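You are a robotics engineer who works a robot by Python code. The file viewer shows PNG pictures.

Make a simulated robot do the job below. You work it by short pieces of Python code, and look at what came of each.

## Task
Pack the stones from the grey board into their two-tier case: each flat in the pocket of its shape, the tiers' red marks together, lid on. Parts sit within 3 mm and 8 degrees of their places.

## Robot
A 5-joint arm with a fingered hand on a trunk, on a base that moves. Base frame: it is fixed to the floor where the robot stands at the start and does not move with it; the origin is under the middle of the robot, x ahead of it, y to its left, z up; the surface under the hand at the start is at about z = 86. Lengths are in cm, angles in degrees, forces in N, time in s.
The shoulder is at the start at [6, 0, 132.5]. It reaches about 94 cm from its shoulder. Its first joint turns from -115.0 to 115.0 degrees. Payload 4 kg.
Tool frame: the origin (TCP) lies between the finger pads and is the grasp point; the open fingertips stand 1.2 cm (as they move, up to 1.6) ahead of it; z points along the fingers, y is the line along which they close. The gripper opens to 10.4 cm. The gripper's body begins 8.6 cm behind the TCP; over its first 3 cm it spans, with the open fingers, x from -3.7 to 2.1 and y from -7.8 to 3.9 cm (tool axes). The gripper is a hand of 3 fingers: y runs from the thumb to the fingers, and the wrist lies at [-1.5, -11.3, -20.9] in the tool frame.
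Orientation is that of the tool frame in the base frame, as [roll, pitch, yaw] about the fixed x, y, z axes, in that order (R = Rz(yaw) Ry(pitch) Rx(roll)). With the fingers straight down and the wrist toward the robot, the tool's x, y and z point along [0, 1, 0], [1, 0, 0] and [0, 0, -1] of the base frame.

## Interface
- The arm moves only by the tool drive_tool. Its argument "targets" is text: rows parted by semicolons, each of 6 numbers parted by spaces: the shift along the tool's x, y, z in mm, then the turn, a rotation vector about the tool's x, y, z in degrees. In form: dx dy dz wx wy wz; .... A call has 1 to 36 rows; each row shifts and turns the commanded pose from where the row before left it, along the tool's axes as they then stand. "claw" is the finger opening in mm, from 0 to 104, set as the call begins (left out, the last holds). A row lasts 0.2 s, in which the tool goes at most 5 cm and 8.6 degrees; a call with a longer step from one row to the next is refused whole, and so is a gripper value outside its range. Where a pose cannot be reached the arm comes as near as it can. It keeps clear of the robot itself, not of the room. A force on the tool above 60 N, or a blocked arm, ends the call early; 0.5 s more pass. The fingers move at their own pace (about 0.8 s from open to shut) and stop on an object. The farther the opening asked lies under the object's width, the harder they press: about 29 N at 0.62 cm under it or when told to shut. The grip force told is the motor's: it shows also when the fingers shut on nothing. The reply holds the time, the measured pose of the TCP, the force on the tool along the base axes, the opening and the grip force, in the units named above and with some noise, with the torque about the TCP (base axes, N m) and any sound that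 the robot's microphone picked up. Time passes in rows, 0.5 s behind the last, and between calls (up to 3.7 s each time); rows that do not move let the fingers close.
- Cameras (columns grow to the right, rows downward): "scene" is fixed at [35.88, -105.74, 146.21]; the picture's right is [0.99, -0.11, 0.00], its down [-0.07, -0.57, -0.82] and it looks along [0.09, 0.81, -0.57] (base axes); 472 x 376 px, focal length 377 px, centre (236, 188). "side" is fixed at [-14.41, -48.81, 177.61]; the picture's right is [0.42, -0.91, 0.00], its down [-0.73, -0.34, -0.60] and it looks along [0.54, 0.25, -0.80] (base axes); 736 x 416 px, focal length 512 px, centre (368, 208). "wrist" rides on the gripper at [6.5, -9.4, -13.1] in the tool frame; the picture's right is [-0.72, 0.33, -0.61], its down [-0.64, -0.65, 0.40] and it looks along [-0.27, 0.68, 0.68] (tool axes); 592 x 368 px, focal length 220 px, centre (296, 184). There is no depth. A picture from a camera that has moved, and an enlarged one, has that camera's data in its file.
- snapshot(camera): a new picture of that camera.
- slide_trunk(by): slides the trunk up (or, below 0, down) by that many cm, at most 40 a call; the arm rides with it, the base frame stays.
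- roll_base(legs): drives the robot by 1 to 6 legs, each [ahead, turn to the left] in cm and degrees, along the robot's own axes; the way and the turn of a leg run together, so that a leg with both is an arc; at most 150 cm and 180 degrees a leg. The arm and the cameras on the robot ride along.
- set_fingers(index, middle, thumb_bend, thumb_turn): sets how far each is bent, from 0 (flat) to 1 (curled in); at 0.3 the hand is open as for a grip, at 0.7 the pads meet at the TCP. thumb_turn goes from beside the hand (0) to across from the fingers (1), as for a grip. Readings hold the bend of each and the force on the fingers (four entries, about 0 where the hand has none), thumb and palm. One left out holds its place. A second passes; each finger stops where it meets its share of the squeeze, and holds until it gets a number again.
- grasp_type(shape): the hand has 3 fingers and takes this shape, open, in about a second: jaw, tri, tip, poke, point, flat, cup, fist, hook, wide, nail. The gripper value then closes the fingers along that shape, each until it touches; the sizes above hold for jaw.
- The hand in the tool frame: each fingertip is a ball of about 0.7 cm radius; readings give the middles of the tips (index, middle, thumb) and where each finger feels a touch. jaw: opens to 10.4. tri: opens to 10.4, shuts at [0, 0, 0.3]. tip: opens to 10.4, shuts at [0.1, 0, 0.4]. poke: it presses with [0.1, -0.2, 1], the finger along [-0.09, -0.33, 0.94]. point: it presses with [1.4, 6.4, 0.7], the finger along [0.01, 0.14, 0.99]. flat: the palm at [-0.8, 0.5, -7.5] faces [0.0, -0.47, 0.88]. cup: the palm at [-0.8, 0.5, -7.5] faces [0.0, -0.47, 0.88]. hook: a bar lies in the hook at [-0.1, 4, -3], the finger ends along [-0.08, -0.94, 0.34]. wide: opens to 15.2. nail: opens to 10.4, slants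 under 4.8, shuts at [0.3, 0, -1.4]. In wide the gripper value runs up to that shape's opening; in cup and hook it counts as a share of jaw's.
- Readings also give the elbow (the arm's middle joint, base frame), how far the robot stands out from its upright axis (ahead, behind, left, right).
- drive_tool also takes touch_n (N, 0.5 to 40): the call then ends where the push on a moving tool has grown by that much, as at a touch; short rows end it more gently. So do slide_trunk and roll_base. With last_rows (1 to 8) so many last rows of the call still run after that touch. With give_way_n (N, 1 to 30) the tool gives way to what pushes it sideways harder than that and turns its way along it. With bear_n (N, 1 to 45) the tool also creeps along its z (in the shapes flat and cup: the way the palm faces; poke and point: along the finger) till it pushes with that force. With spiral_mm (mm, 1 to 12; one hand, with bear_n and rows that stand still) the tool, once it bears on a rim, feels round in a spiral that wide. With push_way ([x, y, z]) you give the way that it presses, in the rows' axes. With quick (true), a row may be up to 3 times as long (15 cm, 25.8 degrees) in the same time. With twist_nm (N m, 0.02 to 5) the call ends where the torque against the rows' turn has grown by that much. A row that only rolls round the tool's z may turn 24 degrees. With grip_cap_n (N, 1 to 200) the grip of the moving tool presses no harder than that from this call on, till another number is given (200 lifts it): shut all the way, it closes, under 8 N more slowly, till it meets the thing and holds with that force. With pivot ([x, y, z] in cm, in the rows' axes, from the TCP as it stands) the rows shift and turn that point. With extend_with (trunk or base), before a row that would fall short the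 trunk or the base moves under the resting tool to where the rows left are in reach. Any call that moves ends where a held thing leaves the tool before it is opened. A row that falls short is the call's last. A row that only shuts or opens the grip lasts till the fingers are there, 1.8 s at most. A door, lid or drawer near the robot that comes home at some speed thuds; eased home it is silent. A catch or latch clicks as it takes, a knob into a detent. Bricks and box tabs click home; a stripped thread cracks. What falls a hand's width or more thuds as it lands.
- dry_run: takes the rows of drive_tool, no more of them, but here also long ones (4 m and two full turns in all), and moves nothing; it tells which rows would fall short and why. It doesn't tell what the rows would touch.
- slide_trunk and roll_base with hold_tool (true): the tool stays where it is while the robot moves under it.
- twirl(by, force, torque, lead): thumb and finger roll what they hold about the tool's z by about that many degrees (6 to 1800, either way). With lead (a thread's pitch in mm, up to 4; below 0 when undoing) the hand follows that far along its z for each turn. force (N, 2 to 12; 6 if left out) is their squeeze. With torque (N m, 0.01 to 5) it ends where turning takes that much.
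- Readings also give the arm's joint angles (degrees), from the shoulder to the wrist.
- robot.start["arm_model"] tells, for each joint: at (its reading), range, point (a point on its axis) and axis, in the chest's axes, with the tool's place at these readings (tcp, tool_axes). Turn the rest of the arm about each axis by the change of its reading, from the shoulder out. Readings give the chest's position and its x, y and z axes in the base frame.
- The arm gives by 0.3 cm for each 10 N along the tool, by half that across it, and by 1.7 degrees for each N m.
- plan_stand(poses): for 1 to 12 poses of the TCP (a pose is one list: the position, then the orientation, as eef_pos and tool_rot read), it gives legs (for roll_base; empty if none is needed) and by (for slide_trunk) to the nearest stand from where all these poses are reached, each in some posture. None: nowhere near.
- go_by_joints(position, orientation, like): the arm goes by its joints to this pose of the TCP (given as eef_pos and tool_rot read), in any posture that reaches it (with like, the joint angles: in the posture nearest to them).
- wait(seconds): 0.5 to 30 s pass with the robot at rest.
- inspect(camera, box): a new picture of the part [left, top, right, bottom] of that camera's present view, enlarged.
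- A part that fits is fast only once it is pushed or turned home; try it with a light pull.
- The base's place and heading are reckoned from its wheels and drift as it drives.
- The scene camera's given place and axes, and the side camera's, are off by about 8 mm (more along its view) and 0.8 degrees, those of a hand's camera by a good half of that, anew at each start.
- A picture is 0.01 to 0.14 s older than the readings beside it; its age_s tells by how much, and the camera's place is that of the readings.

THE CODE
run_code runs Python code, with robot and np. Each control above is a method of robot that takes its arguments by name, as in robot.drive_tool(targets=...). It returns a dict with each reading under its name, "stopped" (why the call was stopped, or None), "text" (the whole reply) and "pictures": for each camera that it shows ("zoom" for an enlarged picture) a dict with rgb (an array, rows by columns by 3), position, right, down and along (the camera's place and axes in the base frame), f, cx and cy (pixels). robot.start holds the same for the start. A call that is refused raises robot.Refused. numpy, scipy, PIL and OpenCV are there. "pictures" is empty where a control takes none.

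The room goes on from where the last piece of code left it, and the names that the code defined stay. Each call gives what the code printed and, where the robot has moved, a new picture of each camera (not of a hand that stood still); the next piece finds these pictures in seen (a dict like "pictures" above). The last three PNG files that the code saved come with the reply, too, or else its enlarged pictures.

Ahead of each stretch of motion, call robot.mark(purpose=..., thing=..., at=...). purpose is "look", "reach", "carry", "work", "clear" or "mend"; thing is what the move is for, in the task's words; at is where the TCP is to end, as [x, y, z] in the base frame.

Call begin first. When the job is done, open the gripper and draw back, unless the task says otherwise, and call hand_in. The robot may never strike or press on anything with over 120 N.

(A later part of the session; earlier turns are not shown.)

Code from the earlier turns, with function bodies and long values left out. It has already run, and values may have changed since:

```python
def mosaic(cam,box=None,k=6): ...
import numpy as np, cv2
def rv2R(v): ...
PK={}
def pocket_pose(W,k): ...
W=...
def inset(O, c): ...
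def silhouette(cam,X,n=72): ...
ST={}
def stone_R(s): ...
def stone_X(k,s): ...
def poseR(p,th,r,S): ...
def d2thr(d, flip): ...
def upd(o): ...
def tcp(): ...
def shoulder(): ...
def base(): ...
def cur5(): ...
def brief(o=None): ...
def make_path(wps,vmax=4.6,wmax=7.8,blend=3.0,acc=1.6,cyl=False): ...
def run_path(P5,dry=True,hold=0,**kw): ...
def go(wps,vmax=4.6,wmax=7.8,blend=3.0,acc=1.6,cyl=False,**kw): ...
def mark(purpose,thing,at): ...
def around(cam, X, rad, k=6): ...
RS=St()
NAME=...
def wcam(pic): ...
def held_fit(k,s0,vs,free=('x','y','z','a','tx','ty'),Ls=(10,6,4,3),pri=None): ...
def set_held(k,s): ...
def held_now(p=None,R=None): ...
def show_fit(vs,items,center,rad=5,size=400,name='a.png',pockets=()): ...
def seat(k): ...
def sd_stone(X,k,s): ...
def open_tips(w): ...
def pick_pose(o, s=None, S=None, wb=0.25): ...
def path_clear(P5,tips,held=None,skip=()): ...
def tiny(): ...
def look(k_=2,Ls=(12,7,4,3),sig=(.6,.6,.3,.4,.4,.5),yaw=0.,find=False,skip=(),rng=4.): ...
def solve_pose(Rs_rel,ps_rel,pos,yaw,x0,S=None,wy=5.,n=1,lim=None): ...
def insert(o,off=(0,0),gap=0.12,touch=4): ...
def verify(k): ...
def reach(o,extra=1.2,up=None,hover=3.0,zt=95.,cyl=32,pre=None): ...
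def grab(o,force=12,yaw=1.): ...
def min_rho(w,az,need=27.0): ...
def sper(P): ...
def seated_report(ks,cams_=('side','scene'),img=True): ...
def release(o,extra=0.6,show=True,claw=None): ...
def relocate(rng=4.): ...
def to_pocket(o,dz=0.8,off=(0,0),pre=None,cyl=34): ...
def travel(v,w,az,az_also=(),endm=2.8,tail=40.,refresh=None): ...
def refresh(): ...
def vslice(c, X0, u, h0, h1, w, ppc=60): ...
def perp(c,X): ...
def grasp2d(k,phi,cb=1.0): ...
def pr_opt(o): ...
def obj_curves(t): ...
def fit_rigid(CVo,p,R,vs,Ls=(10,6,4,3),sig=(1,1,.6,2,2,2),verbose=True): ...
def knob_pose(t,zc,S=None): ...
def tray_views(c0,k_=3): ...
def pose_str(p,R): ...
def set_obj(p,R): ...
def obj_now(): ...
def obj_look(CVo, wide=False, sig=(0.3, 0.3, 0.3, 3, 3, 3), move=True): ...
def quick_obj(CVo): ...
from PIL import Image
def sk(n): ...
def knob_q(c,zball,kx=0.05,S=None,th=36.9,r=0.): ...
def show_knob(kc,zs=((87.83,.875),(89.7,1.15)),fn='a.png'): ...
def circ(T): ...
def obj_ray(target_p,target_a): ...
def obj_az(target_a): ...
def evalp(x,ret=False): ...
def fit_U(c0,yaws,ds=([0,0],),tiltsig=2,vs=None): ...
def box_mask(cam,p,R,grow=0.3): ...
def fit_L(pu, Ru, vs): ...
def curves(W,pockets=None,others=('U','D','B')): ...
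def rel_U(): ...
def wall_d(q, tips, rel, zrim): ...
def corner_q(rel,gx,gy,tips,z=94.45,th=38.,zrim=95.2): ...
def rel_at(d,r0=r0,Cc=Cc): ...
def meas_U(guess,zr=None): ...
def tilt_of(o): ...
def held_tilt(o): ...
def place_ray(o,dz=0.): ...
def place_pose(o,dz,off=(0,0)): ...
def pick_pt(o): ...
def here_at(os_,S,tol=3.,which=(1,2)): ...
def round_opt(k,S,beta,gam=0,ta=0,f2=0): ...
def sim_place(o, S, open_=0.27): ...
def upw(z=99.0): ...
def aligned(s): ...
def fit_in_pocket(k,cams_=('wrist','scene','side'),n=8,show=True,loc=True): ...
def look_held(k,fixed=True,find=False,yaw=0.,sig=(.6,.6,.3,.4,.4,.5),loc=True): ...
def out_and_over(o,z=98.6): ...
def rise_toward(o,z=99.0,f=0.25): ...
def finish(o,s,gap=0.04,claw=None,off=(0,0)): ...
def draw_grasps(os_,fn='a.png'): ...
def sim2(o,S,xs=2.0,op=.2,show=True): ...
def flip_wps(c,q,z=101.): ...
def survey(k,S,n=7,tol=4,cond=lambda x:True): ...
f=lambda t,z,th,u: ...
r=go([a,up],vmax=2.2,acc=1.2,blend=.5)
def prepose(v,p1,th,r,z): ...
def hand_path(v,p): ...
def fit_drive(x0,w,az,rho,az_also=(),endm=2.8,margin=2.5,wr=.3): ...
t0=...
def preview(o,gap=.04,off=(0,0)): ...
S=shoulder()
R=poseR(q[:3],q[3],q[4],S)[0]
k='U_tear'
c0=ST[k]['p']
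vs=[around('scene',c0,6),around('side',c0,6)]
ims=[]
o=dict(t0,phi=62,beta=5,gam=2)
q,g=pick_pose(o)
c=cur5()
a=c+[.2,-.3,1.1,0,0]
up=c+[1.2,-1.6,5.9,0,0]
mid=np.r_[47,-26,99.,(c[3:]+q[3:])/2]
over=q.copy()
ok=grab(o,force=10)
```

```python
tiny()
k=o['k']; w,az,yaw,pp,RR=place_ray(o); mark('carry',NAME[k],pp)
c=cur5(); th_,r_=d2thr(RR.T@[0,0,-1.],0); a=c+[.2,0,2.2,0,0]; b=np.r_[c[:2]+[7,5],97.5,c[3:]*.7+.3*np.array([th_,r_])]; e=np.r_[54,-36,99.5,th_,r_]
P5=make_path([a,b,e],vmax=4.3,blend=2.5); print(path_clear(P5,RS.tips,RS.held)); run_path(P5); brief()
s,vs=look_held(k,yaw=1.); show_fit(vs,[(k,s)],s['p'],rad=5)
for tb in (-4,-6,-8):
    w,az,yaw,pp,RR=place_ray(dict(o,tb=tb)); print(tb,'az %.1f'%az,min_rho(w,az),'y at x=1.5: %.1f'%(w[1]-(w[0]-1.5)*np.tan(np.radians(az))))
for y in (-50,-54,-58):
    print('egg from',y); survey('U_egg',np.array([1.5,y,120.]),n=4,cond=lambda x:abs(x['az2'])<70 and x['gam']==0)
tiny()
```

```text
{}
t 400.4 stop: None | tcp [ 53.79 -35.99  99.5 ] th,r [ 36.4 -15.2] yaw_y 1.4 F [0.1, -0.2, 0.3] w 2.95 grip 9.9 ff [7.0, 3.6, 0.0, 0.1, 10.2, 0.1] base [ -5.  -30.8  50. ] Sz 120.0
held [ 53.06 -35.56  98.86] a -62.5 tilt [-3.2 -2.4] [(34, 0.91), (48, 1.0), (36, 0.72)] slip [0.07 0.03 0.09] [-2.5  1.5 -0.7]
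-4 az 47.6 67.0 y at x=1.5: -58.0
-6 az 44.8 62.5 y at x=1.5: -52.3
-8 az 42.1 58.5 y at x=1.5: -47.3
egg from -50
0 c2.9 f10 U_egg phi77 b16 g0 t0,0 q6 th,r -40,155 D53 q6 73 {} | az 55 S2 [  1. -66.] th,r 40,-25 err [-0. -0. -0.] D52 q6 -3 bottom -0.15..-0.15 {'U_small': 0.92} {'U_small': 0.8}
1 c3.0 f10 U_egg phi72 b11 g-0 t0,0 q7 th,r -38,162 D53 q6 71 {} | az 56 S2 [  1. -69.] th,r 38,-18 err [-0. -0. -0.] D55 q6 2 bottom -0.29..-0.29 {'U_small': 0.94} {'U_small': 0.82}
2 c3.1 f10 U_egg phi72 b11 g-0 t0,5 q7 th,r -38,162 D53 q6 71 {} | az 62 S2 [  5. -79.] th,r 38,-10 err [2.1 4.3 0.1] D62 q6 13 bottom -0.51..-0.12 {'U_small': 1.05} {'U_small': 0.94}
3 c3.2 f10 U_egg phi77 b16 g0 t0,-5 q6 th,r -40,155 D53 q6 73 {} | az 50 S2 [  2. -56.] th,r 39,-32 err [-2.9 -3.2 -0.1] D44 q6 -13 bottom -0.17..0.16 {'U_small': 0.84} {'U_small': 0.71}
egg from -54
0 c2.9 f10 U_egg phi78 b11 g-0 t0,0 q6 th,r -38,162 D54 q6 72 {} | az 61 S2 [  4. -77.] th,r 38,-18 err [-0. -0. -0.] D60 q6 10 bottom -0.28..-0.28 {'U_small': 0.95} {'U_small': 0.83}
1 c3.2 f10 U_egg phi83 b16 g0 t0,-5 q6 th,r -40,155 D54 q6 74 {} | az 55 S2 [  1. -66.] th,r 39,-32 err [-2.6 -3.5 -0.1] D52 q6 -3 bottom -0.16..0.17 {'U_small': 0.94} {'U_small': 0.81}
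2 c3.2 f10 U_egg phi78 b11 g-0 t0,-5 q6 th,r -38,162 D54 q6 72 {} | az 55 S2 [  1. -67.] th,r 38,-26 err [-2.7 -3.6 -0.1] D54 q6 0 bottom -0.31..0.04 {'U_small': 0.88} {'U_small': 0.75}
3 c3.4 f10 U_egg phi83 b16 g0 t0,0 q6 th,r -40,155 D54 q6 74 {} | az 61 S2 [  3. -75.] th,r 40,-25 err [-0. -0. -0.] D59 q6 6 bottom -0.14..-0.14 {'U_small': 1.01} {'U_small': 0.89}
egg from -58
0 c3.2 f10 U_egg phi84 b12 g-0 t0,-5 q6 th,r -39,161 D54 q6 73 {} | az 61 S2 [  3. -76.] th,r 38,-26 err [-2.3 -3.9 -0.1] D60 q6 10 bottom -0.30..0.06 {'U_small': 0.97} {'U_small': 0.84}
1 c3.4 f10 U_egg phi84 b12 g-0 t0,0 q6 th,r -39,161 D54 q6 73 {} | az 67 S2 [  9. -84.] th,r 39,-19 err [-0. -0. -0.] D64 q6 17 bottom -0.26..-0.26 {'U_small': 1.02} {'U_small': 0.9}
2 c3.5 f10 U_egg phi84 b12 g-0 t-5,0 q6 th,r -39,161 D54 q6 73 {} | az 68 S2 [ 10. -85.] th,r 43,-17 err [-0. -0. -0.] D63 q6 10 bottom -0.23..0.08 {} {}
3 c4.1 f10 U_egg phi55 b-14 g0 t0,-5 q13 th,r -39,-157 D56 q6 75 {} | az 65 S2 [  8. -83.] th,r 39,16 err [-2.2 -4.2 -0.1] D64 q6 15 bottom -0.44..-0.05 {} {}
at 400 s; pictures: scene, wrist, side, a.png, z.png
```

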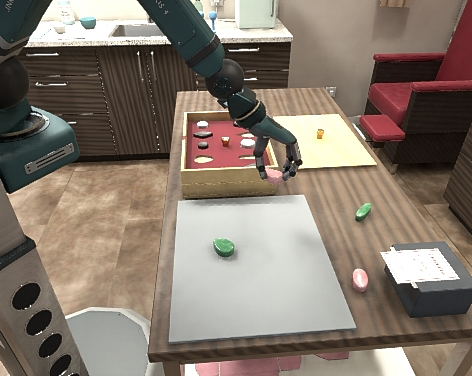

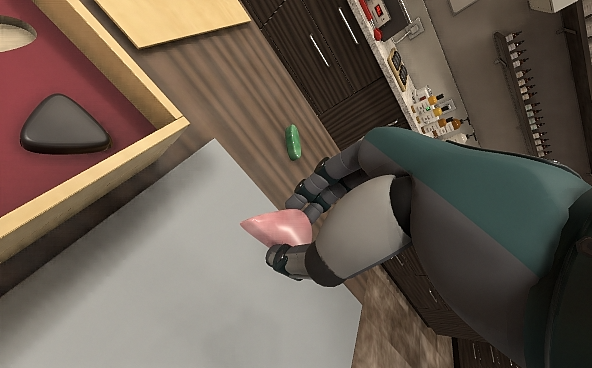

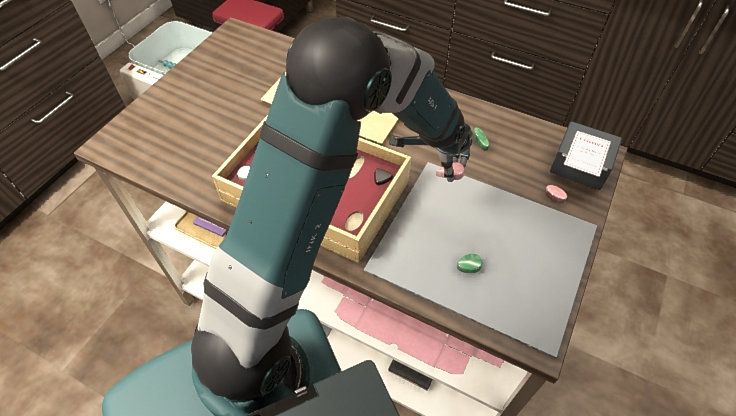

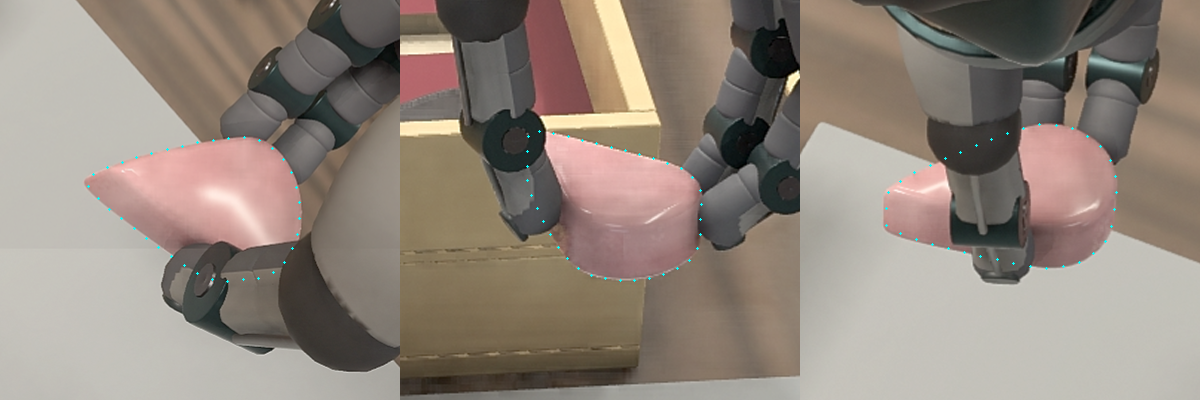

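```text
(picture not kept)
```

```python
tiny()
o=dict(o,tb=-5.7); w,az,yaw,pp,RR=place_ray(o)
v=fit_drive([[-3,42],[-26,0]],w,az,64.,az_also=(10,)); print(hand_path(v,cur5()))
assert v['minclear']>2.2
mark('carry',NAME[k],pp)
travel(v,w,az); print(shoulder(),RS.fixed); preview(o)
s=to_pocket(o,dz=0.9); print(aligned(s)); preview(o); tiny()
```

```text
legs [[-4.5, 37.9], [-32.3, 3.9]] end [ -6.8 -67.2  91.8] miss 0.3 rho 75.1 minclear 2.4
[[54.0, -36.0], [51.0, -19.0], [43.0, -3.0], [42.0, -17.0], [41.0, -32.0]]
odo [ -6.8 -66.6  92.3] planned [ -6.8 -67.2  91.8] t 404.3 stop None
coarse [ 0.   -0.25] -0.75 score 416 med 155 n 584
base [ -7.  -66.9  91.2] clear 2.9 
[ -7.07 -60.86 119.91] True
final [ 52.8  -1.   93.4  53.9 -21.5] err [ 10.3 -19.2  -0.3] tilt [ 10.2 -19.2] bottom -0.65..1.16 {} walls [ 1.61 12.7   6.03 17.25] tips [ 1.95  1.98 -2.52]
held [ 39.79 -31.96  98.83] a -21.4 tilt [-0.8 -3.9] [(34, 0.97)] slip [ 0.05  0.02 -0.01] [-0. -0. -0.]
hover [ 52.9  -1.   94.1  53.6 -21.5] err [ 10.  -19.   -0.3] path {} in {} depth 0.53 D 68.6
t 407.2 stop: None | tcp [52.91 -1.17 94.02] th,r [ 53.6 -21.6] yaw_y 62.5 F [-0.4, 0.3, -1.0] w 2.84 grip 9.7 ff [6.0, 3.5, 0.0, 0.1, 9.3, 0.0] base [ -6.9 -66.9  91.2] Sz 119.9
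[76, 74, 73, 73, 70, 57, 56, 35]
held [52.27 -1.36 93.04] a -3.2 tilt [ 11.4 -22.6] [(35, 1.0), (36, 0.92), (13, 0.62)] slip [-0.04  0.13  0.21] [-2.9 -2.4  1. ]
to pocket [0.17 0.35] yaw 0.9
False
final [ 52.7  -1.2  93.6  53.9 -22.1] err [ 11.6 -23.   -0.3] tilt [ 11.5 -23. ] bottom -0.76..1.38 {} walls [ 1.8  12.6   6.19 17.22] tips [ 1.95  2.   -2.52]
at 407 s; pictures: scene, wrist, side, a.png, z.png
```

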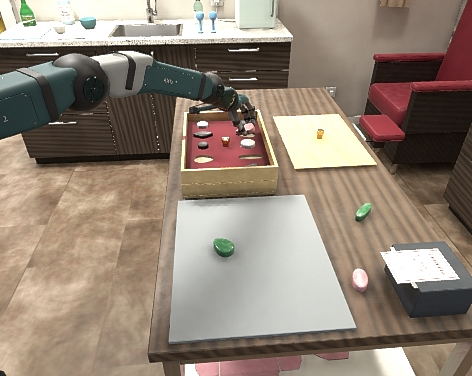

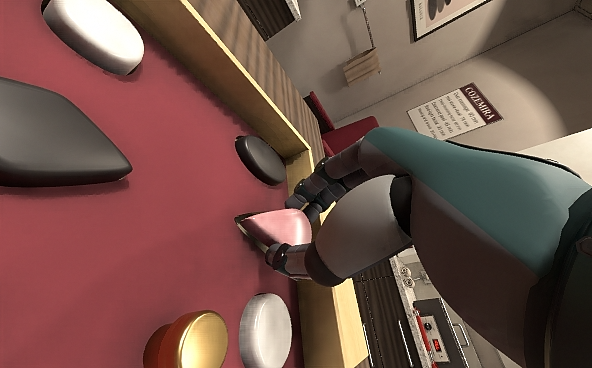

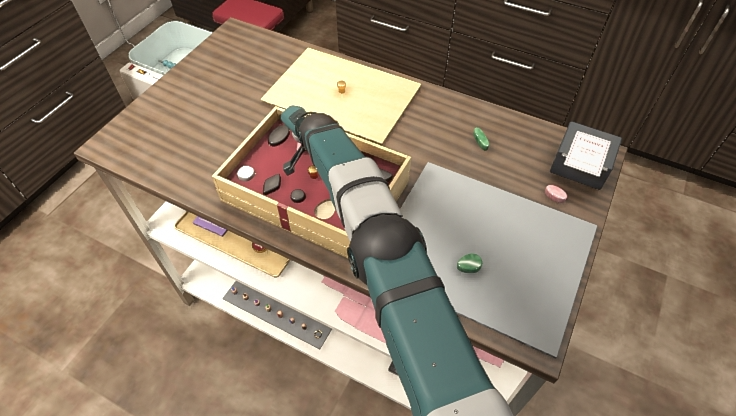

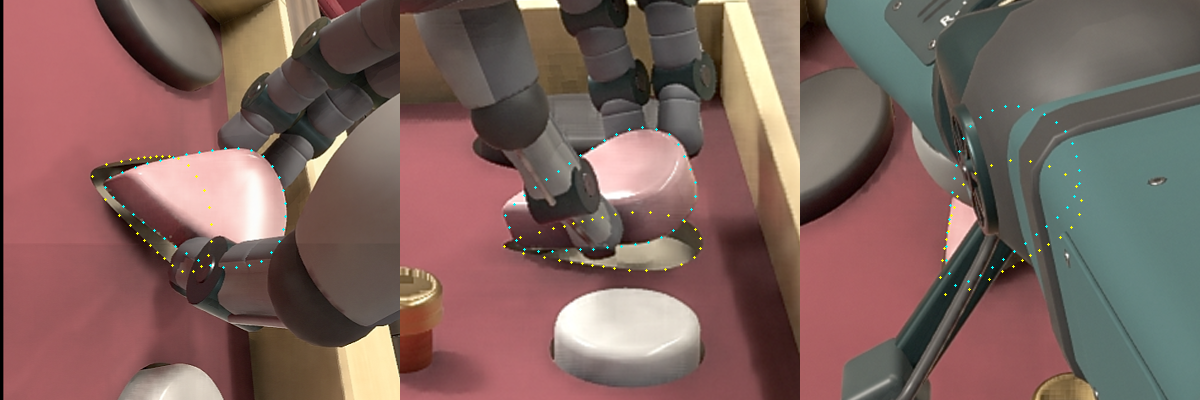

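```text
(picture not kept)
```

```python
tiny()
w,az,yaw,pp,RR=place_ray(o); print(az)
v=fit_drive([[11.5,-46]],w,az,63.,az_also=(10,),endm=2.6,margin=2.3,wr=1.)
assert v['minclear']>2.1 and v['rho']<66
c=cur5(); up=c.copy(); up[2]=98.0; up[:2]-=[1.4,1.4]
mark('mend',NAME[k],pp)
go([up],vmax=2.5,acc=1.2); brief()
r=upd(robot.roll_base(legs=[[round(float(v['legs'][0,0]),1),round(float(v['legs'][0,1]),1)]],hold_tool=True)); brief(); print(r['stopped'])
relocate(); print(shoulder()); preview(o); tiny()
```

```text
47.893492968812524
legs [[9.6, -62.5]] end [ -2.5 -59.2  28.7] miss 0.6 rho 66.1 minclear 1.7
Traceback (most recent call last):
  File "code167", line 4, in <module>
    assert v['minclear']>2.1 and v['rho']<66
           ^^^^^^^^^^^^^^^^^^^^^^^^^^^^^^^^^
AssertionError
at 407 s; pictures: z.png
```

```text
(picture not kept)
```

```python
tiny()
RS.held['R']=rv2R([2.9,2.4,-1.0])@RS.held['R']; RS.held['p']=RS.held['p']-[-.04,.13,.21]
p,R=tcp(); vs=[wcam(mosaic('wrist',[200,140,395,330],k=3)),around('scene',p,4.5)]
s0=held_now(); s=held_fit(k,s0,vs,Ls=(9,5,3),pri=dict(tx=2,ty=2,z=.15)); print((s['p']-s0['p']).round(2),s['a']-s0['a'],s['tilt']-s0['tilt'],s['fit']); set_held(k,s)
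show_fit(vs,[(k,s)],s['p'],rad=4.5)
for tb in (-6,-8):
    w,az,yaw,pp,RR=place_ray(dict(o,tb=tb)); print(tb,az,min_rho(w,az))
    for x0 in ([[11,-50]],[[8,-10],[4,-50]],[[4,0],[8,-50]]): fit_drive(x0,w,az,63.,az_also=(10,),endm=2.4,margin=2.2,wr=1.)
tiny()
```

```text
[ 0.13  0.09 -0.13] -0.3659768579263969 [-0.43 -0.3 ] [(35, 0.91), (40, 0.8)]
-6 45.7949238963711 64.0
legs [[10.6, -54.9]] end [ -2.6 -58.   36.3] miss -0.6 rho 63.6 minclear 1.6
legs [[6.4, 1.0], [7.0, -74.5]] end [ -3.6 -55.4  17.7] miss 0.0 rho 63.1 minclear 2.1
legs [[6.4, 1.0], [7.0, -74.5]] end [ -3.6 -55.4  17.7] miss 0.0 rho 63.1 minclear 2.1
-8 43.089380731904356 60.0
legs [[10.6, -40.8]] end [ -3.7 -57.3  50.4] miss -1.6 rho 63.6 minclear 1.4
legs [[7.9, 0.1], [4.9, -52.0]] end [ -5.3 -54.9  39.4] miss 0.0 rho 63.1 minclear 2.1
legs [[7.9, 0.1], [4.9, -52.0]] end [ -5.3 -54.9  39.4] miss 0.0 rho 63.1 minclear 2.1
at 407 s; pictures: a.png, z.png
```

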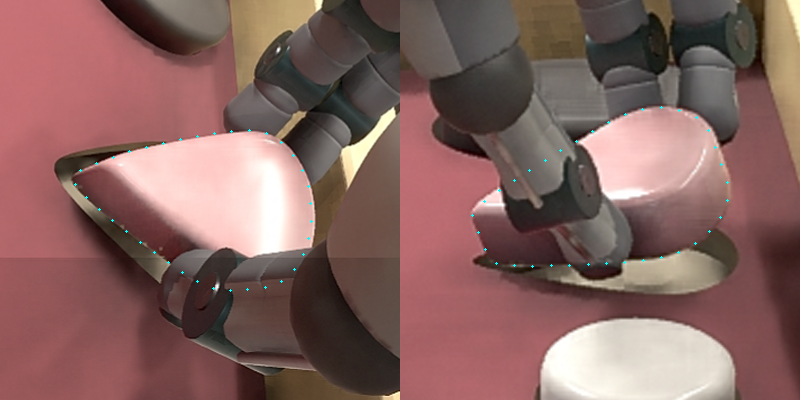

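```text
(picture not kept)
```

```python
tiny()
o=dict(o,tb=-6.7); w,az,yaw,pp,RR=place_ray(o)
v=fit_drive([[7,0],[5,-58]],w,az,64.,az_also=(10,),endm=2.5,margin=2.3,wr=1.)
assert v['minclear']>2.0 and v['rho']<66
c=cur5(); th_,r_=d2thr(RR.T@[0,0,-1.],0); a=c+[-.5,-.5,3.,0,0]; S=shoulder(); e=np.r_[S[:2]+72*np.array([np.cos(np.radians(53)),np.sin(np.radians(53))]),99.5,th_,r_]
P5=make_path([a,e],vmax=4.,blend=2.); print(e.round(1),path_clear(P5,RS.tips,RS.held),hand_path(v,e))
mark('mend',NAME[k],pp); run_path(P5); brief(); look(yaw=0.)
travel(v,w,az); print(shoulder(),RS.fixed); preview(o); tiny()
```

```text
legs [[5.4, 4.3], [6.2, -65.1]] end [ -4.7 -56.5  30.4] miss 0.0 rho 64.1 minclear 2.2
[ 36.1  -3.6  99.5  35.1 -21. ] {} [[36.0, -4.0], [34.0, 1.0], [31.0, 5.0], [61.0, -23.0], [72.0, -63.0]]
t 409.3 stop: None | tcp [36.04 -3.44 99.51] th,r [ 34.9 -20.9] yaw_y 69.6 F [0.4, 0.7, -0.9] w 2.87 grip 10.2 ff [5.9, 3.9, 0.1, 0.1, 9.4, 0.0] base [ -7.1 -67.1  91.2] Sz 119.9
odo [ -4.7 -56.4  28.6] planned [ -4.7 -56.5  30.4] t 413.1 stop None
coarse [-0.25  0.25] 0.0 score 52 med 9 n 68
base [ -4.7 -56.5  30.4] clear 4.6 NOT FIXED
[  0.43 -53.43 120.03] False
final [ 53.2  -0.8  92.9  32.9 -20.7] err [-4.6 -4.3 -0.1] tilt [-4.6 -4.2] bottom -0.48..-0.01 {'U_oval': 0.76, 'wallU': 0.74} walls [ 0.74 14.71  4.61 19.66] tips [ 1.9   2.   -2.33]
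at 413 s; pictures: scene, wrist, side, z.png
```

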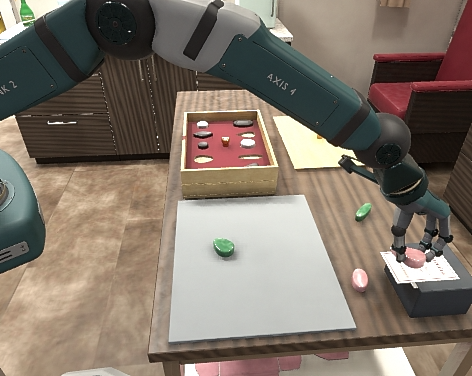

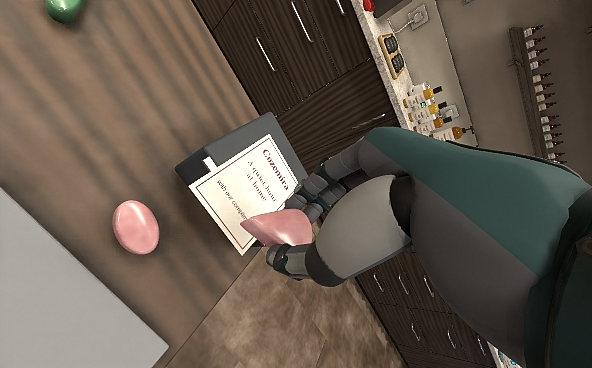

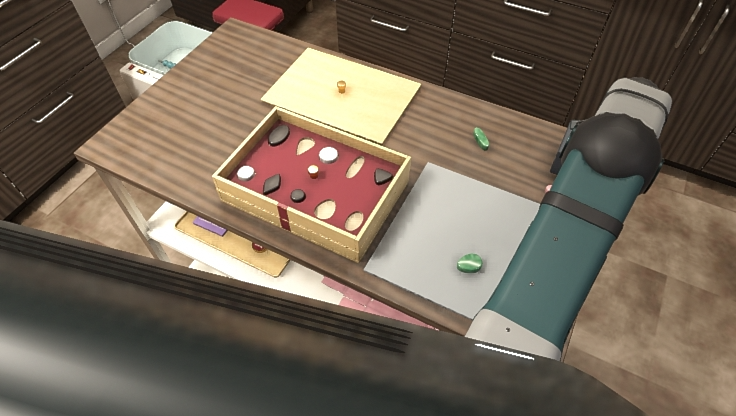

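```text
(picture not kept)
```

```python
tiny()
s=to_pocket(o,dz=0.9); print(aligned(s)); preview(o); tiny()
```

```text
high [ 53.2  -0.8  97.9  32.9 -20.7] {}
t 417.0 stop: None | tcp [53.13 -0.78 97.82] th,r [ 33.1 -20.5] yaw_y 61.2 F [-0.4, -0.4, -1.0] w 2.85 grip 10.6 ff [5.6, 3.7, 0.0, 0.0, 8.8, 0.0] base [ -4.7 -56.4  30.5] Sz 119.9
coarse [0. 0.] 0.0 score 145 med 43 n 263
base [ -4.8 -56.4  30.4] clear 4.6 
held [52.47 -0.99 96.87] a -2.8 tilt [-4.3 -4.3] [(34, 0.97)] slip [-0.04  0.03  0.  ] [-0.  0.  0.]
hover [ 53.1  -0.8  94.1  32.9 -20.8] err [-4.6 -4.3 -0.1] path {'wallU': 0.92} in {'U_oval': 0.79, 'wallU': 0.8} depth 0.38
t 418.3 stop: None | tcp [53.21 -0.58 94.01] th,r [ 32.7 -21. ] yaw_y 61.6 F [-0.7, 0.4, 0.1] w 2.85 grip 9.9 ff [5.6, 3.7, 0.0, 0.0, 8.8, 0.0] base [ -4.7 -56.4  30.4] Sz 119.9
[96, 88, 85, 84, 83, 81, 78, 55]
held [52.4  -0.99 93.28] a -4.2 tilt [-7. -5.] [(33, 0.7), (46, 0.91), (40, 0.9)] slip [-0.1  -0.02 -0.04] [ 1.9 -1.7  1.9]
to pocket [ 0.03 -0.02] yaw 1.8
False
final [ 53.   -0.6  92.9  33.5 -22.8] err [-7.1 -6.4 -0.2] tilt [-7.1 -6.4] bottom -0.53..0.19 {'U_oval': 0.6, 'wallU': 1.09} walls [ 1.09 14.51  4.45 19.7 ] tips [ 1.9   2.   -2.33]
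at 418 s; pictures: scene, wrist, side, a.png, z.png
```

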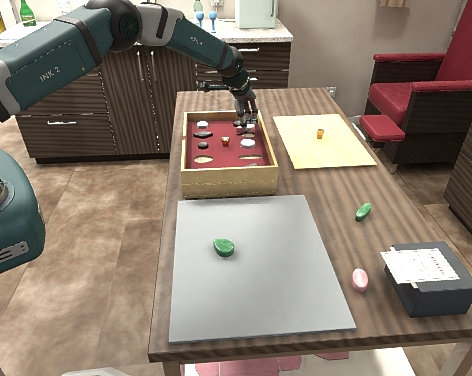

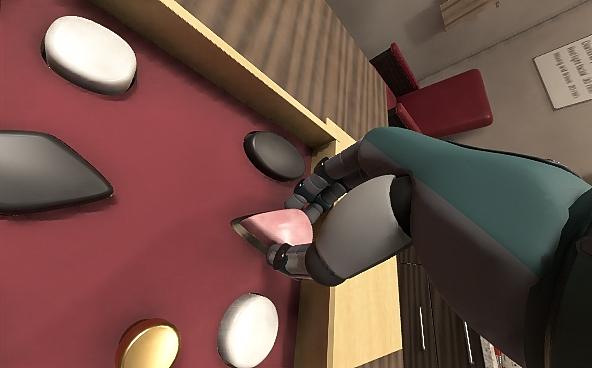

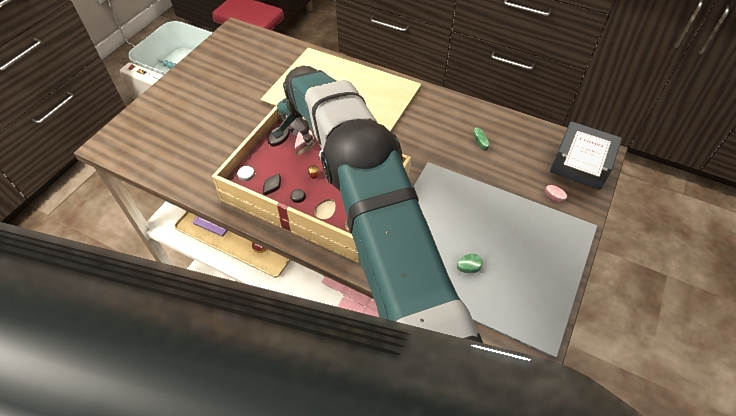

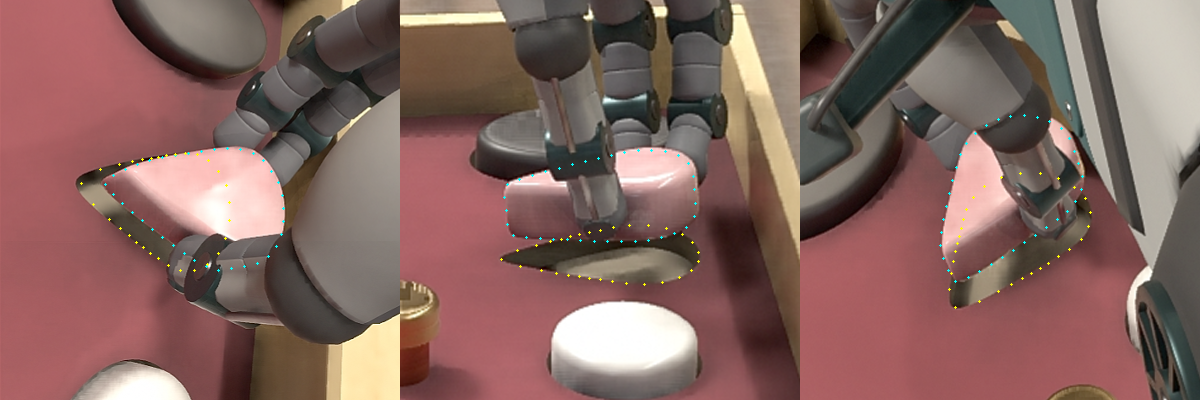

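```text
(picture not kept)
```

```python
tiny()
def place_pose(o,dz,off=(0,0)):
    k=o['k']; pc,pa=pocket_pose(W,k); yaw=place_ray(o)[2]; h=RS.held; low=ST[k]['h']/2-.3; Q=held_tilt(dict(o,tb=o.get('tb',0) if PK[k]['n']==0 else 0))
    x0=d2thr(h['R']@Q.T@[0,0,-1.],o['f2'])
    return solve_pose(h['R']@Q.T,h['p']-h['R'][:,2]*low,pc+[off[0],off[1],.3+dz],yaw,np.clip(x0,[-79,-169],[79,169]),n=PK[k]['n'],wy=o.get('wy',5.))
o=dict(o,wy=1.8); preview(o)
insert(o,gap=0.04,off=(-0.04,0.05))
if RS.short<0.3: release(o,claw=37)
tiny()
```

```text
final [ 53.   -0.7  92.9  33.8 -21.2] err [-6.4 -6.  -1.7] tilt [-6.5 -5.9] bottom -0.53..0.13 {'U_oval': 0.67, 'wallU': 0.96} walls [ 0.96 14.5   4.56 19.65] tips [ 1.9   2.   -2.33]
insert [-0.08  0.09 -1.22  1.03 -0.19] err [-6.3 -5.9 -1.7] depth 0.50 {'U_oval': 0.63, 'wallU': 1.0}
t 419.4 stop: None | tcp [52.88 -0.66 93.15] th,r [ 33.9 -21.2] yaw_y 61.9 F [0.4, 0.4, 1.3] w 2.85 grip 9.7 ff [8.4, 3.5, 0.0, 0.0, 9.4, 0.0] base [ -4.9 -56.5  30.4] Sz 119.9
reached dz 0.26 dF [1.1 0.  1.2]
t 420.7 stop: None | tcp [52.83 -0.69 93.12] th,r [ 33.9 -21.2] yaw_y 61.9 F [0.2, -1.0, 1.7] w 3.61 grip 0.2 ff [2.3, 0.0, 0.0, 0.1, 0.0, 0.0] base [ -4.9 -56.5  30.4] Sz 119.9
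[[0.7, 2.32, 0.4], [-1.16, 2.41, 0.5], [-0.05, -2.75, 0.27]]
at 421 s; pictures: scene, wrist, side, a.png, z.png
```

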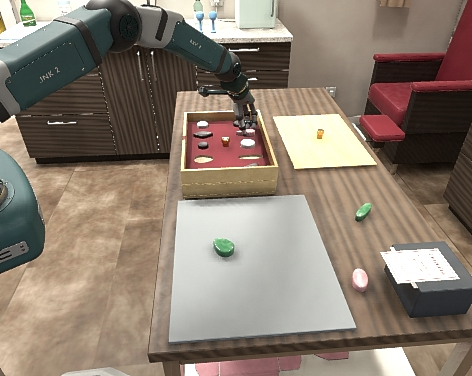

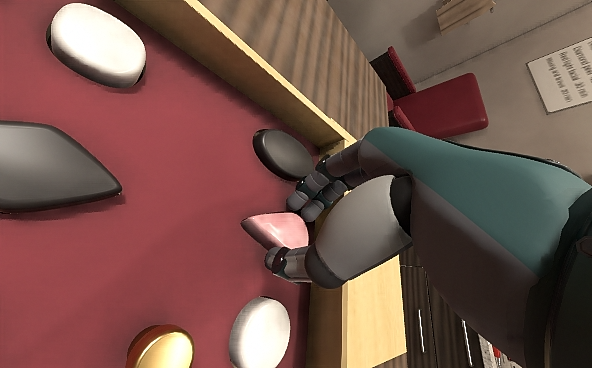

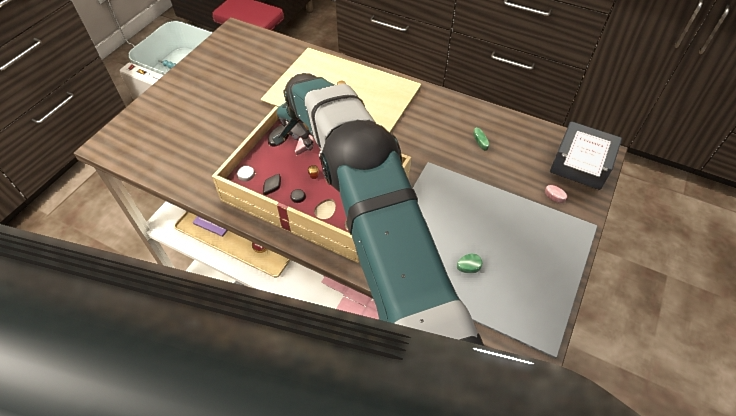

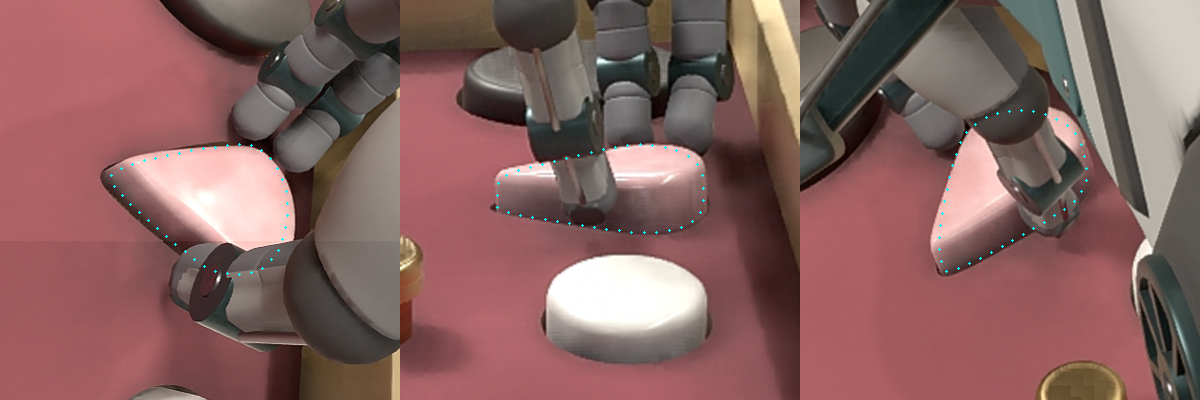

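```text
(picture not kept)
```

```python
tiny()
s=fit_in_pocket('U_tear',n=10)
p,R=tcp(); print([round(float(sd_stone((p+R@T)[None],'U_tear',s)[0])-.7,2) for T in RS.tips],(p+RS.tips@R.T).round(2))
c0=seat('U_tear')['p']; vs=[wcam(mosaic('wrist',[230,180,330,280],k=6)),around('scene',c0,3.8),around('side',c0,3.8)]
im=np.hstack([cv2.resize(x.rgb,(int(x.rgb.shape[1]*450/x.rgb.shape[0]),450),interpolation=cv2.INTER_CUBIC) for x in vs]); Image.fromarray(im).save('d.png'); tiny()
```

```text
U_tear off [0.07 0.03 0.11] yaw -2.8 tilt [4.5 0.2] [(9, 1.0), (10, 0.9), (10, 0.8)] [25, 19, 21, 18, 24, 24, 24, 23, 25, 23]
[0.27, 0.05, 0.47] [[53.5   1.6  92.33]
 [55.17  0.83 92.6 ]
 [51.75 -3.17 93.03]]
at 421 s; pictures: a.png, d.png, z.png
```

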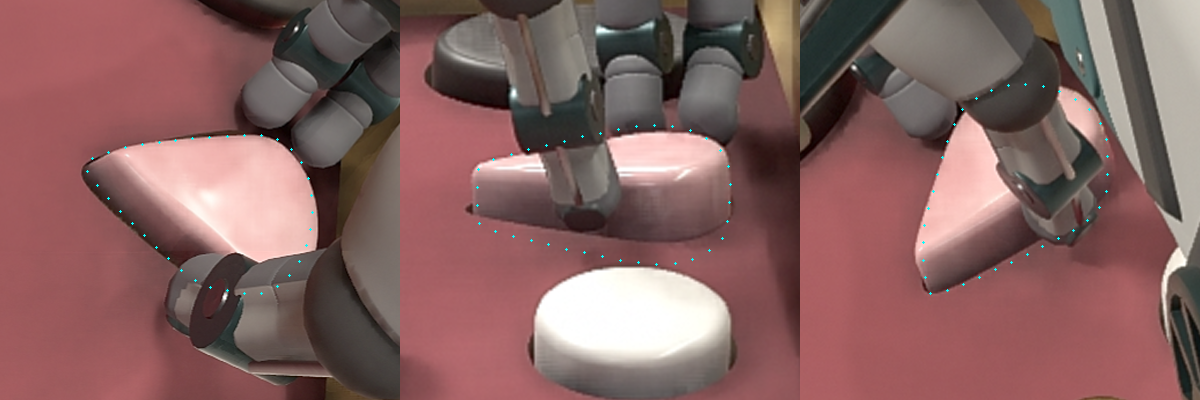

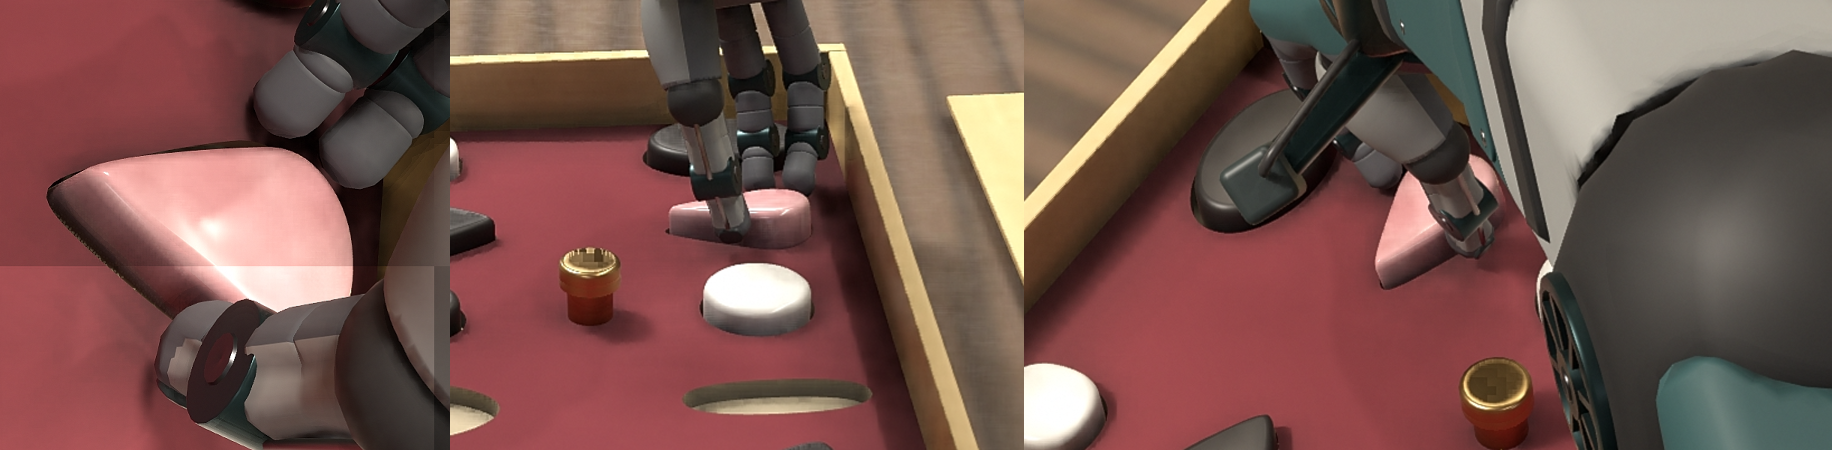

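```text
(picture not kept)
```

```python
tiny()
def top_check(ks,cams_=('scene','side'),fn='a.png',rad=4.2,size=330):
    rows=[]
    for c in cams_:
        row=[]
        for k in ks:
            s=seat(k); s['a']=ST[k]['a']; c0=s['p']+[0,0,.4]
            if c=='wrist':
                cw_=wcam(robot.snapshot(camera='wrist')['pictures']['wrist']); uv=np.clip(cw_.proj(c0),[20,20],[570,350]); rr=min(80,5*220/np.linalg.norm(c0-cw_.p)); cam=wcam(mosaic('wrist',[uv[0]-rr,uv[1]-rr,uv[0]+rr,uv[1]+rr],k=3))
            else: cam=around(c,c0,rad)
            uv=cam.proj(c0); sc=rad*cam.f/((c0-cam.p)@cam.R[:,2]); M=np.array([[size/(2*sc),0,size/2-uv[0]*size/(2*sc)],[0,size/(2*sc),size/2-uv[1]*size/(2*sc)]])
            im=cv2.warpAffine(cam.rgb,M,(size,size),flags=cv2.INTER_CUBIC); im=np.clip((im/255.)**.8*255,0,255).astype(np.uint8)
            O=inset(PK[k]['O'],s['c']+.09); ring=np.c_[O,np.full(len(O),s['h']/2-.09)]@stone_R(s).T+s['p']
            for P in cam.proj(ring)[::max(1,len(O)//30)]: cv2.circle(im,tuple((M@[P[0],P[1],1]).round().astype(int)),1,(0,255,255),-1)
            row.append(im)
        rows.append(np.hstack(row))
    Image.fromarray(np.vstack(rows)).save(fn)
c=cur5(); u=np.array([.35,.94])
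a=c+[.2*u[0],.2*u[1],.35,0,0]; b=c+[1.0*u[0],1.0*u[1],.2,0,0]
mark('mend',NAME['U_tear'],b[:3])
r=go([a,b],vmax=0.35,acc=0.3,blend=.15,touch_n=4); brief()
top_check(['U_tear','U_round','U_small','U_dia']); tiny()
```

```text
t 422.1 stop: None | tcp [53.27  0.15 93.17] th,r [ 33.7 -21. ] yaw_y 62.0 F [-0.8, -0.7, 2.3] w 3.57 grip 0.1 ff [0.5, 0.0, 0.1, 0.0, 1.9, 0.0] base [ -4.8 -56.5  30.4] Sz 119.9
at 422 s; pictures: scene, wrist, side, a.png, z.png
```

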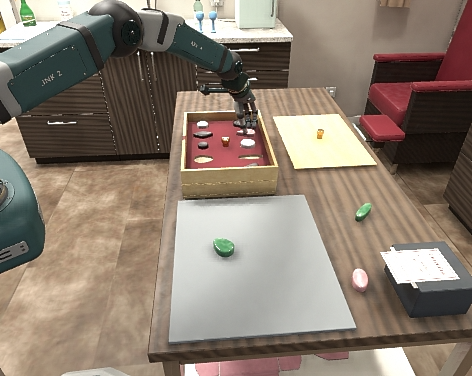

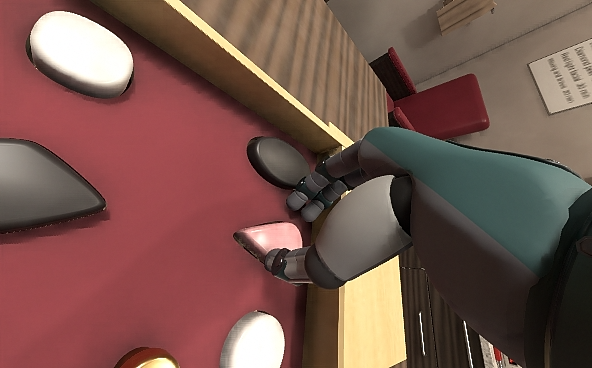

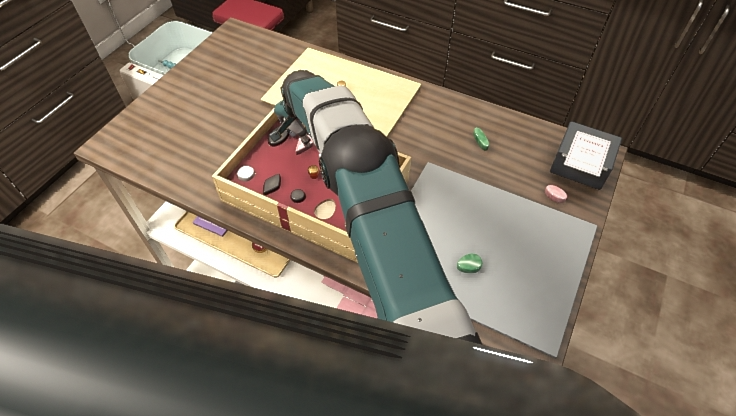

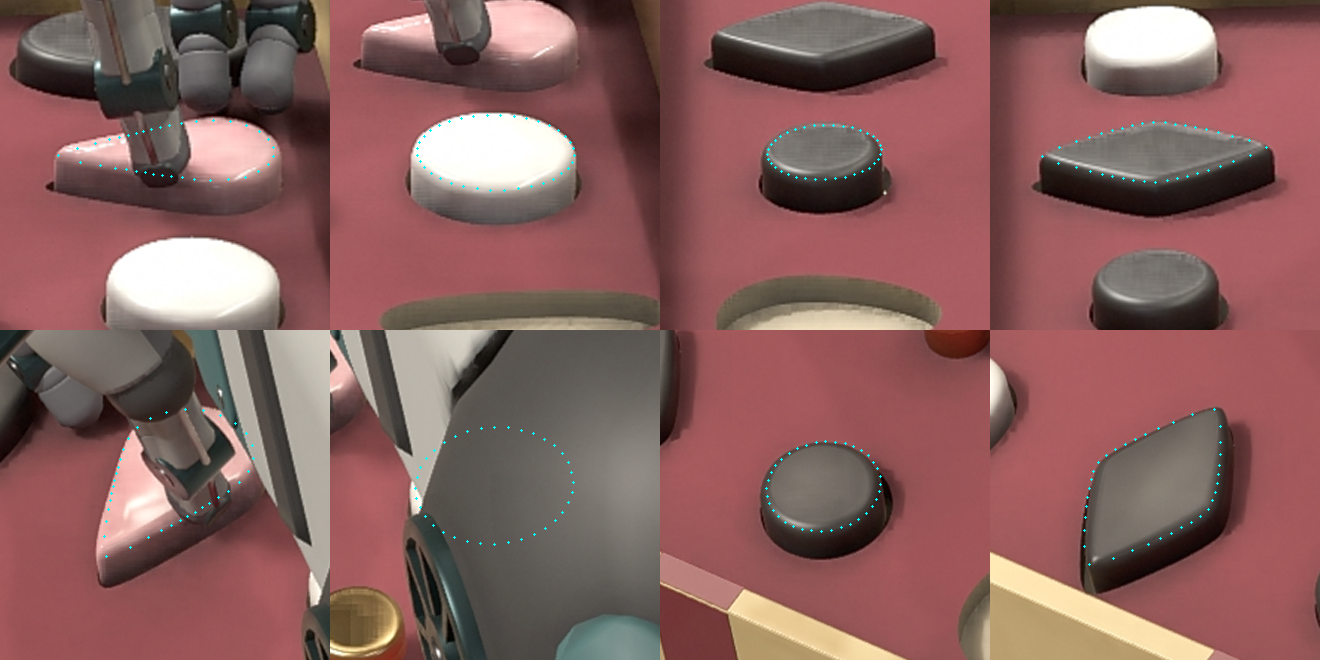

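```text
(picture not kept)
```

```python
tiny()
S=shoulder(); print(S,base())
c1=survey('U_egg',S,n=7,tol=5,cond=lambda x:abs(x['az2'])<70 and x['gam']==0 and x['ta']==0 and x['tb']==0)
draw_grasps(c1[:4])
```

```text
[  0.36 -53.52 120.01] [ -4.81 -56.54  30.37]
0 c2.9 f10 U_egg phi78 b12 g0 t0,0 q6 th,r -39,160 D55 q6 74 {} | az 60 S2 [  3. -75.] th,r 39,-20 err [-0. -0. -0.] D59 q6 8 bottom -0.26..-0.26 {'U_small': 0.95} {'U_small': 0.83}
1 c3.0 f10 U_egg phi73 b7 g-0 t0,0 q7 th,r -38,168 D54 q6 72 {} | az 61 S2 [  4. -77.] th,r 38,-12 err [-0. -0. -0.] D61 q6 12 bottom -0.37..-0.37 {'U_small': 0.96} {'U_small': 0.85}
2 c3.4 f10 U_egg phi83 b17 g0 t0,0 q6 th,r -40,153 D55 q6 75 {} | az 59 S2 [  3. -74.] th,r 40,-27 err [-0. -0. -0.] D58 q6 4 bottom -0.12..-0.12 {'U_small': 1.01} {'U_small': 0.88}
3 c4.8 f10 U_egg phi84 b18 g-0 t0,0 q6 th,r -41,152 D55 q6 76 {} | az 59 S2 [  3. -74.] th,r 41,-28 err [-0. -0. -0.] D57 q6 3 bottom -0.09..-0.09 {'U_small': 1.02} {'U_small': 0.9}
4 c4.8 f10 U_egg phi49 b-14 g0 t0,0 q14 th,r -39,-157 D56 q6 75 {} | az 64 S2 [  8. -84.] th,r 39,23 err [-0. -0. -0.] D63 q6 14 bottom -0.14..-0.14 {} {}
5 c4.8 f10 U_egg phi79 b13 g-0 t0,0 q6 th,r -39,159 D55 q6 74 {} | az 60 S2 [  3. -75.] th,r 39,-21 err [-0. -0. -0.] D59 q6 7 bottom -0.22..-0.22 {'U_small': 0.96} {'U_small': 0.84}
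6 c5.0 f10 U_egg phi89 b23 g0 t0,0 q7 th,r -42,145 D56 q6 79 {} | az 59 S2 [  2. -73.] th,r 42,-35 err [-0. -0. -0.] D56 q6 -1 bottom 0.05..0.05 {'U_small': 1.06} {'U_small': 0.94}
at 422 s; pictures: z.png, a.png
```

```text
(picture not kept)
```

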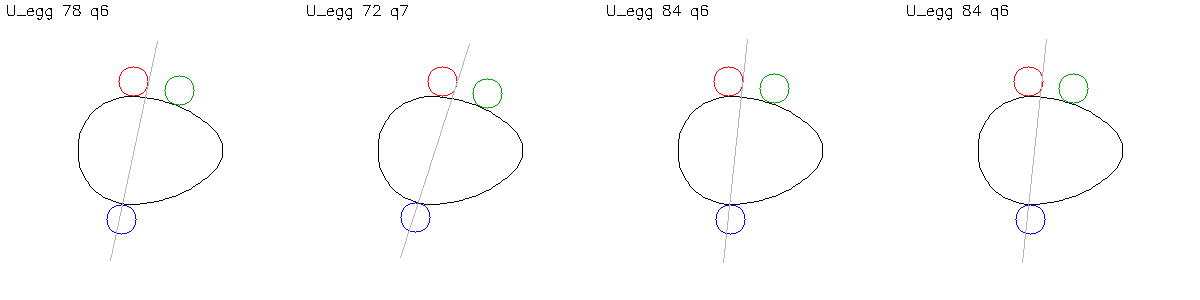

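```python
tiny()
o=dict(c1[1],phi=74,beta=8); sim2(o,S)
q,g=pick_pose(o); c=cur5()
a=c+[-.1,-.4,1.0,0,0]; up=c+[-.5,-1,5.6,0,0]
f=lambda t,z,th,u: np.r_[c[:2]+t*(q[:2]-c[:2])+[3*t,0],z,th,c[4]+u*(q[4]-c[4])]
reach(o,extra=1.2,pre=[a,up,f(.45,101,14,.33),f(.9,100,3,.9)],zt=94.)
top_check(['U_tear','U_oval','U_sq','U_tri'],fn='d.png')
ok=grab(o,force=10); print(ok); tiny()
```

```text
U_egg phi74 b8 g0 t0,0 q7 th,r -38,166 D54 q6 73 {} | az 61 S2 [  4. -77.] th,r 38,-14 err [-0. -0. -0.] D61 q6 12 bottom -0.36..-0.36 {'U_small': 0.95} {'U_small': 0.83}
pick [ 41.4 -45.8  88.5 -37.8 166.4] phi 74 beta 8.3 gam 0.0 q 7 w 3.78 z [1.16 1.4  1.32] clear {} path {'U_oval': 0.17, 'U_tear': 0.61, 'wallU': 0.43} D 54.2
t 429.7 stop: None | tcp [ 41.65 -45.71  91.33] th,r [-37.5 166.3] yaw_y -157.6 F [0.6, 0.5, 0.6] w 4.9 grip 0.0 ff [0.0, 0.0, 0.0, 0.0, 0.0, 0.0] base [ -4.8 -56.5  30.4] Sz 119.9
corr [-0.19 -0.39 -2.79 -0.37 -0.62] phi 74 beta 8.7 gam 0.0 {'U_egg': 0.51}
t 430.7 stop: None | tcp [ 41.41 -45.77  88.62] th,r [-38.1 165.7] yaw_y -157.7 F [0.7, 0.8, 0.7] w 4.9 grip 0.0 ff [0.0, 0.1, 0.0, 0.1, 0.0, 0.0] base [ -4.9 -56.1  30.2] Sz 119.9
t 432.0 stop: None | tcp [ 41.41 -45.76  88.62] th,r [-38.  165.7] yaw_y -157.7 F [0.1, -0.1, -0.3] w 3.48 grip 9.4 ff [5.6, 2.5, 0.1, 0.0, 8.4, 0.1] base [ -4.9 -56.1  30.2] Sz 119.9
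tips [[0.5, 2.31, 0.49], [-1.07, 2.44, 0.47], [0.01, -2.64, 0.37]] touch [[0.65, 1.84, 0.38], [-1.08, 1.89, 0.44], [0.08, -2.07, 0.32]]
held [ 41.12 -45.38  87.79] a 129.9 tilt [-0.1 -0.3] [(31, 1.0), (45, 1.0), (15, 0.6)] slip [ 0.01 -0.05 -0.02] [-0.   0.2 -1.5]
moved [0.06 0.02 0.02] turned 1.5
True
at 432 s; pictures: scene, wrist, side, d.png, a.png, z.png
```

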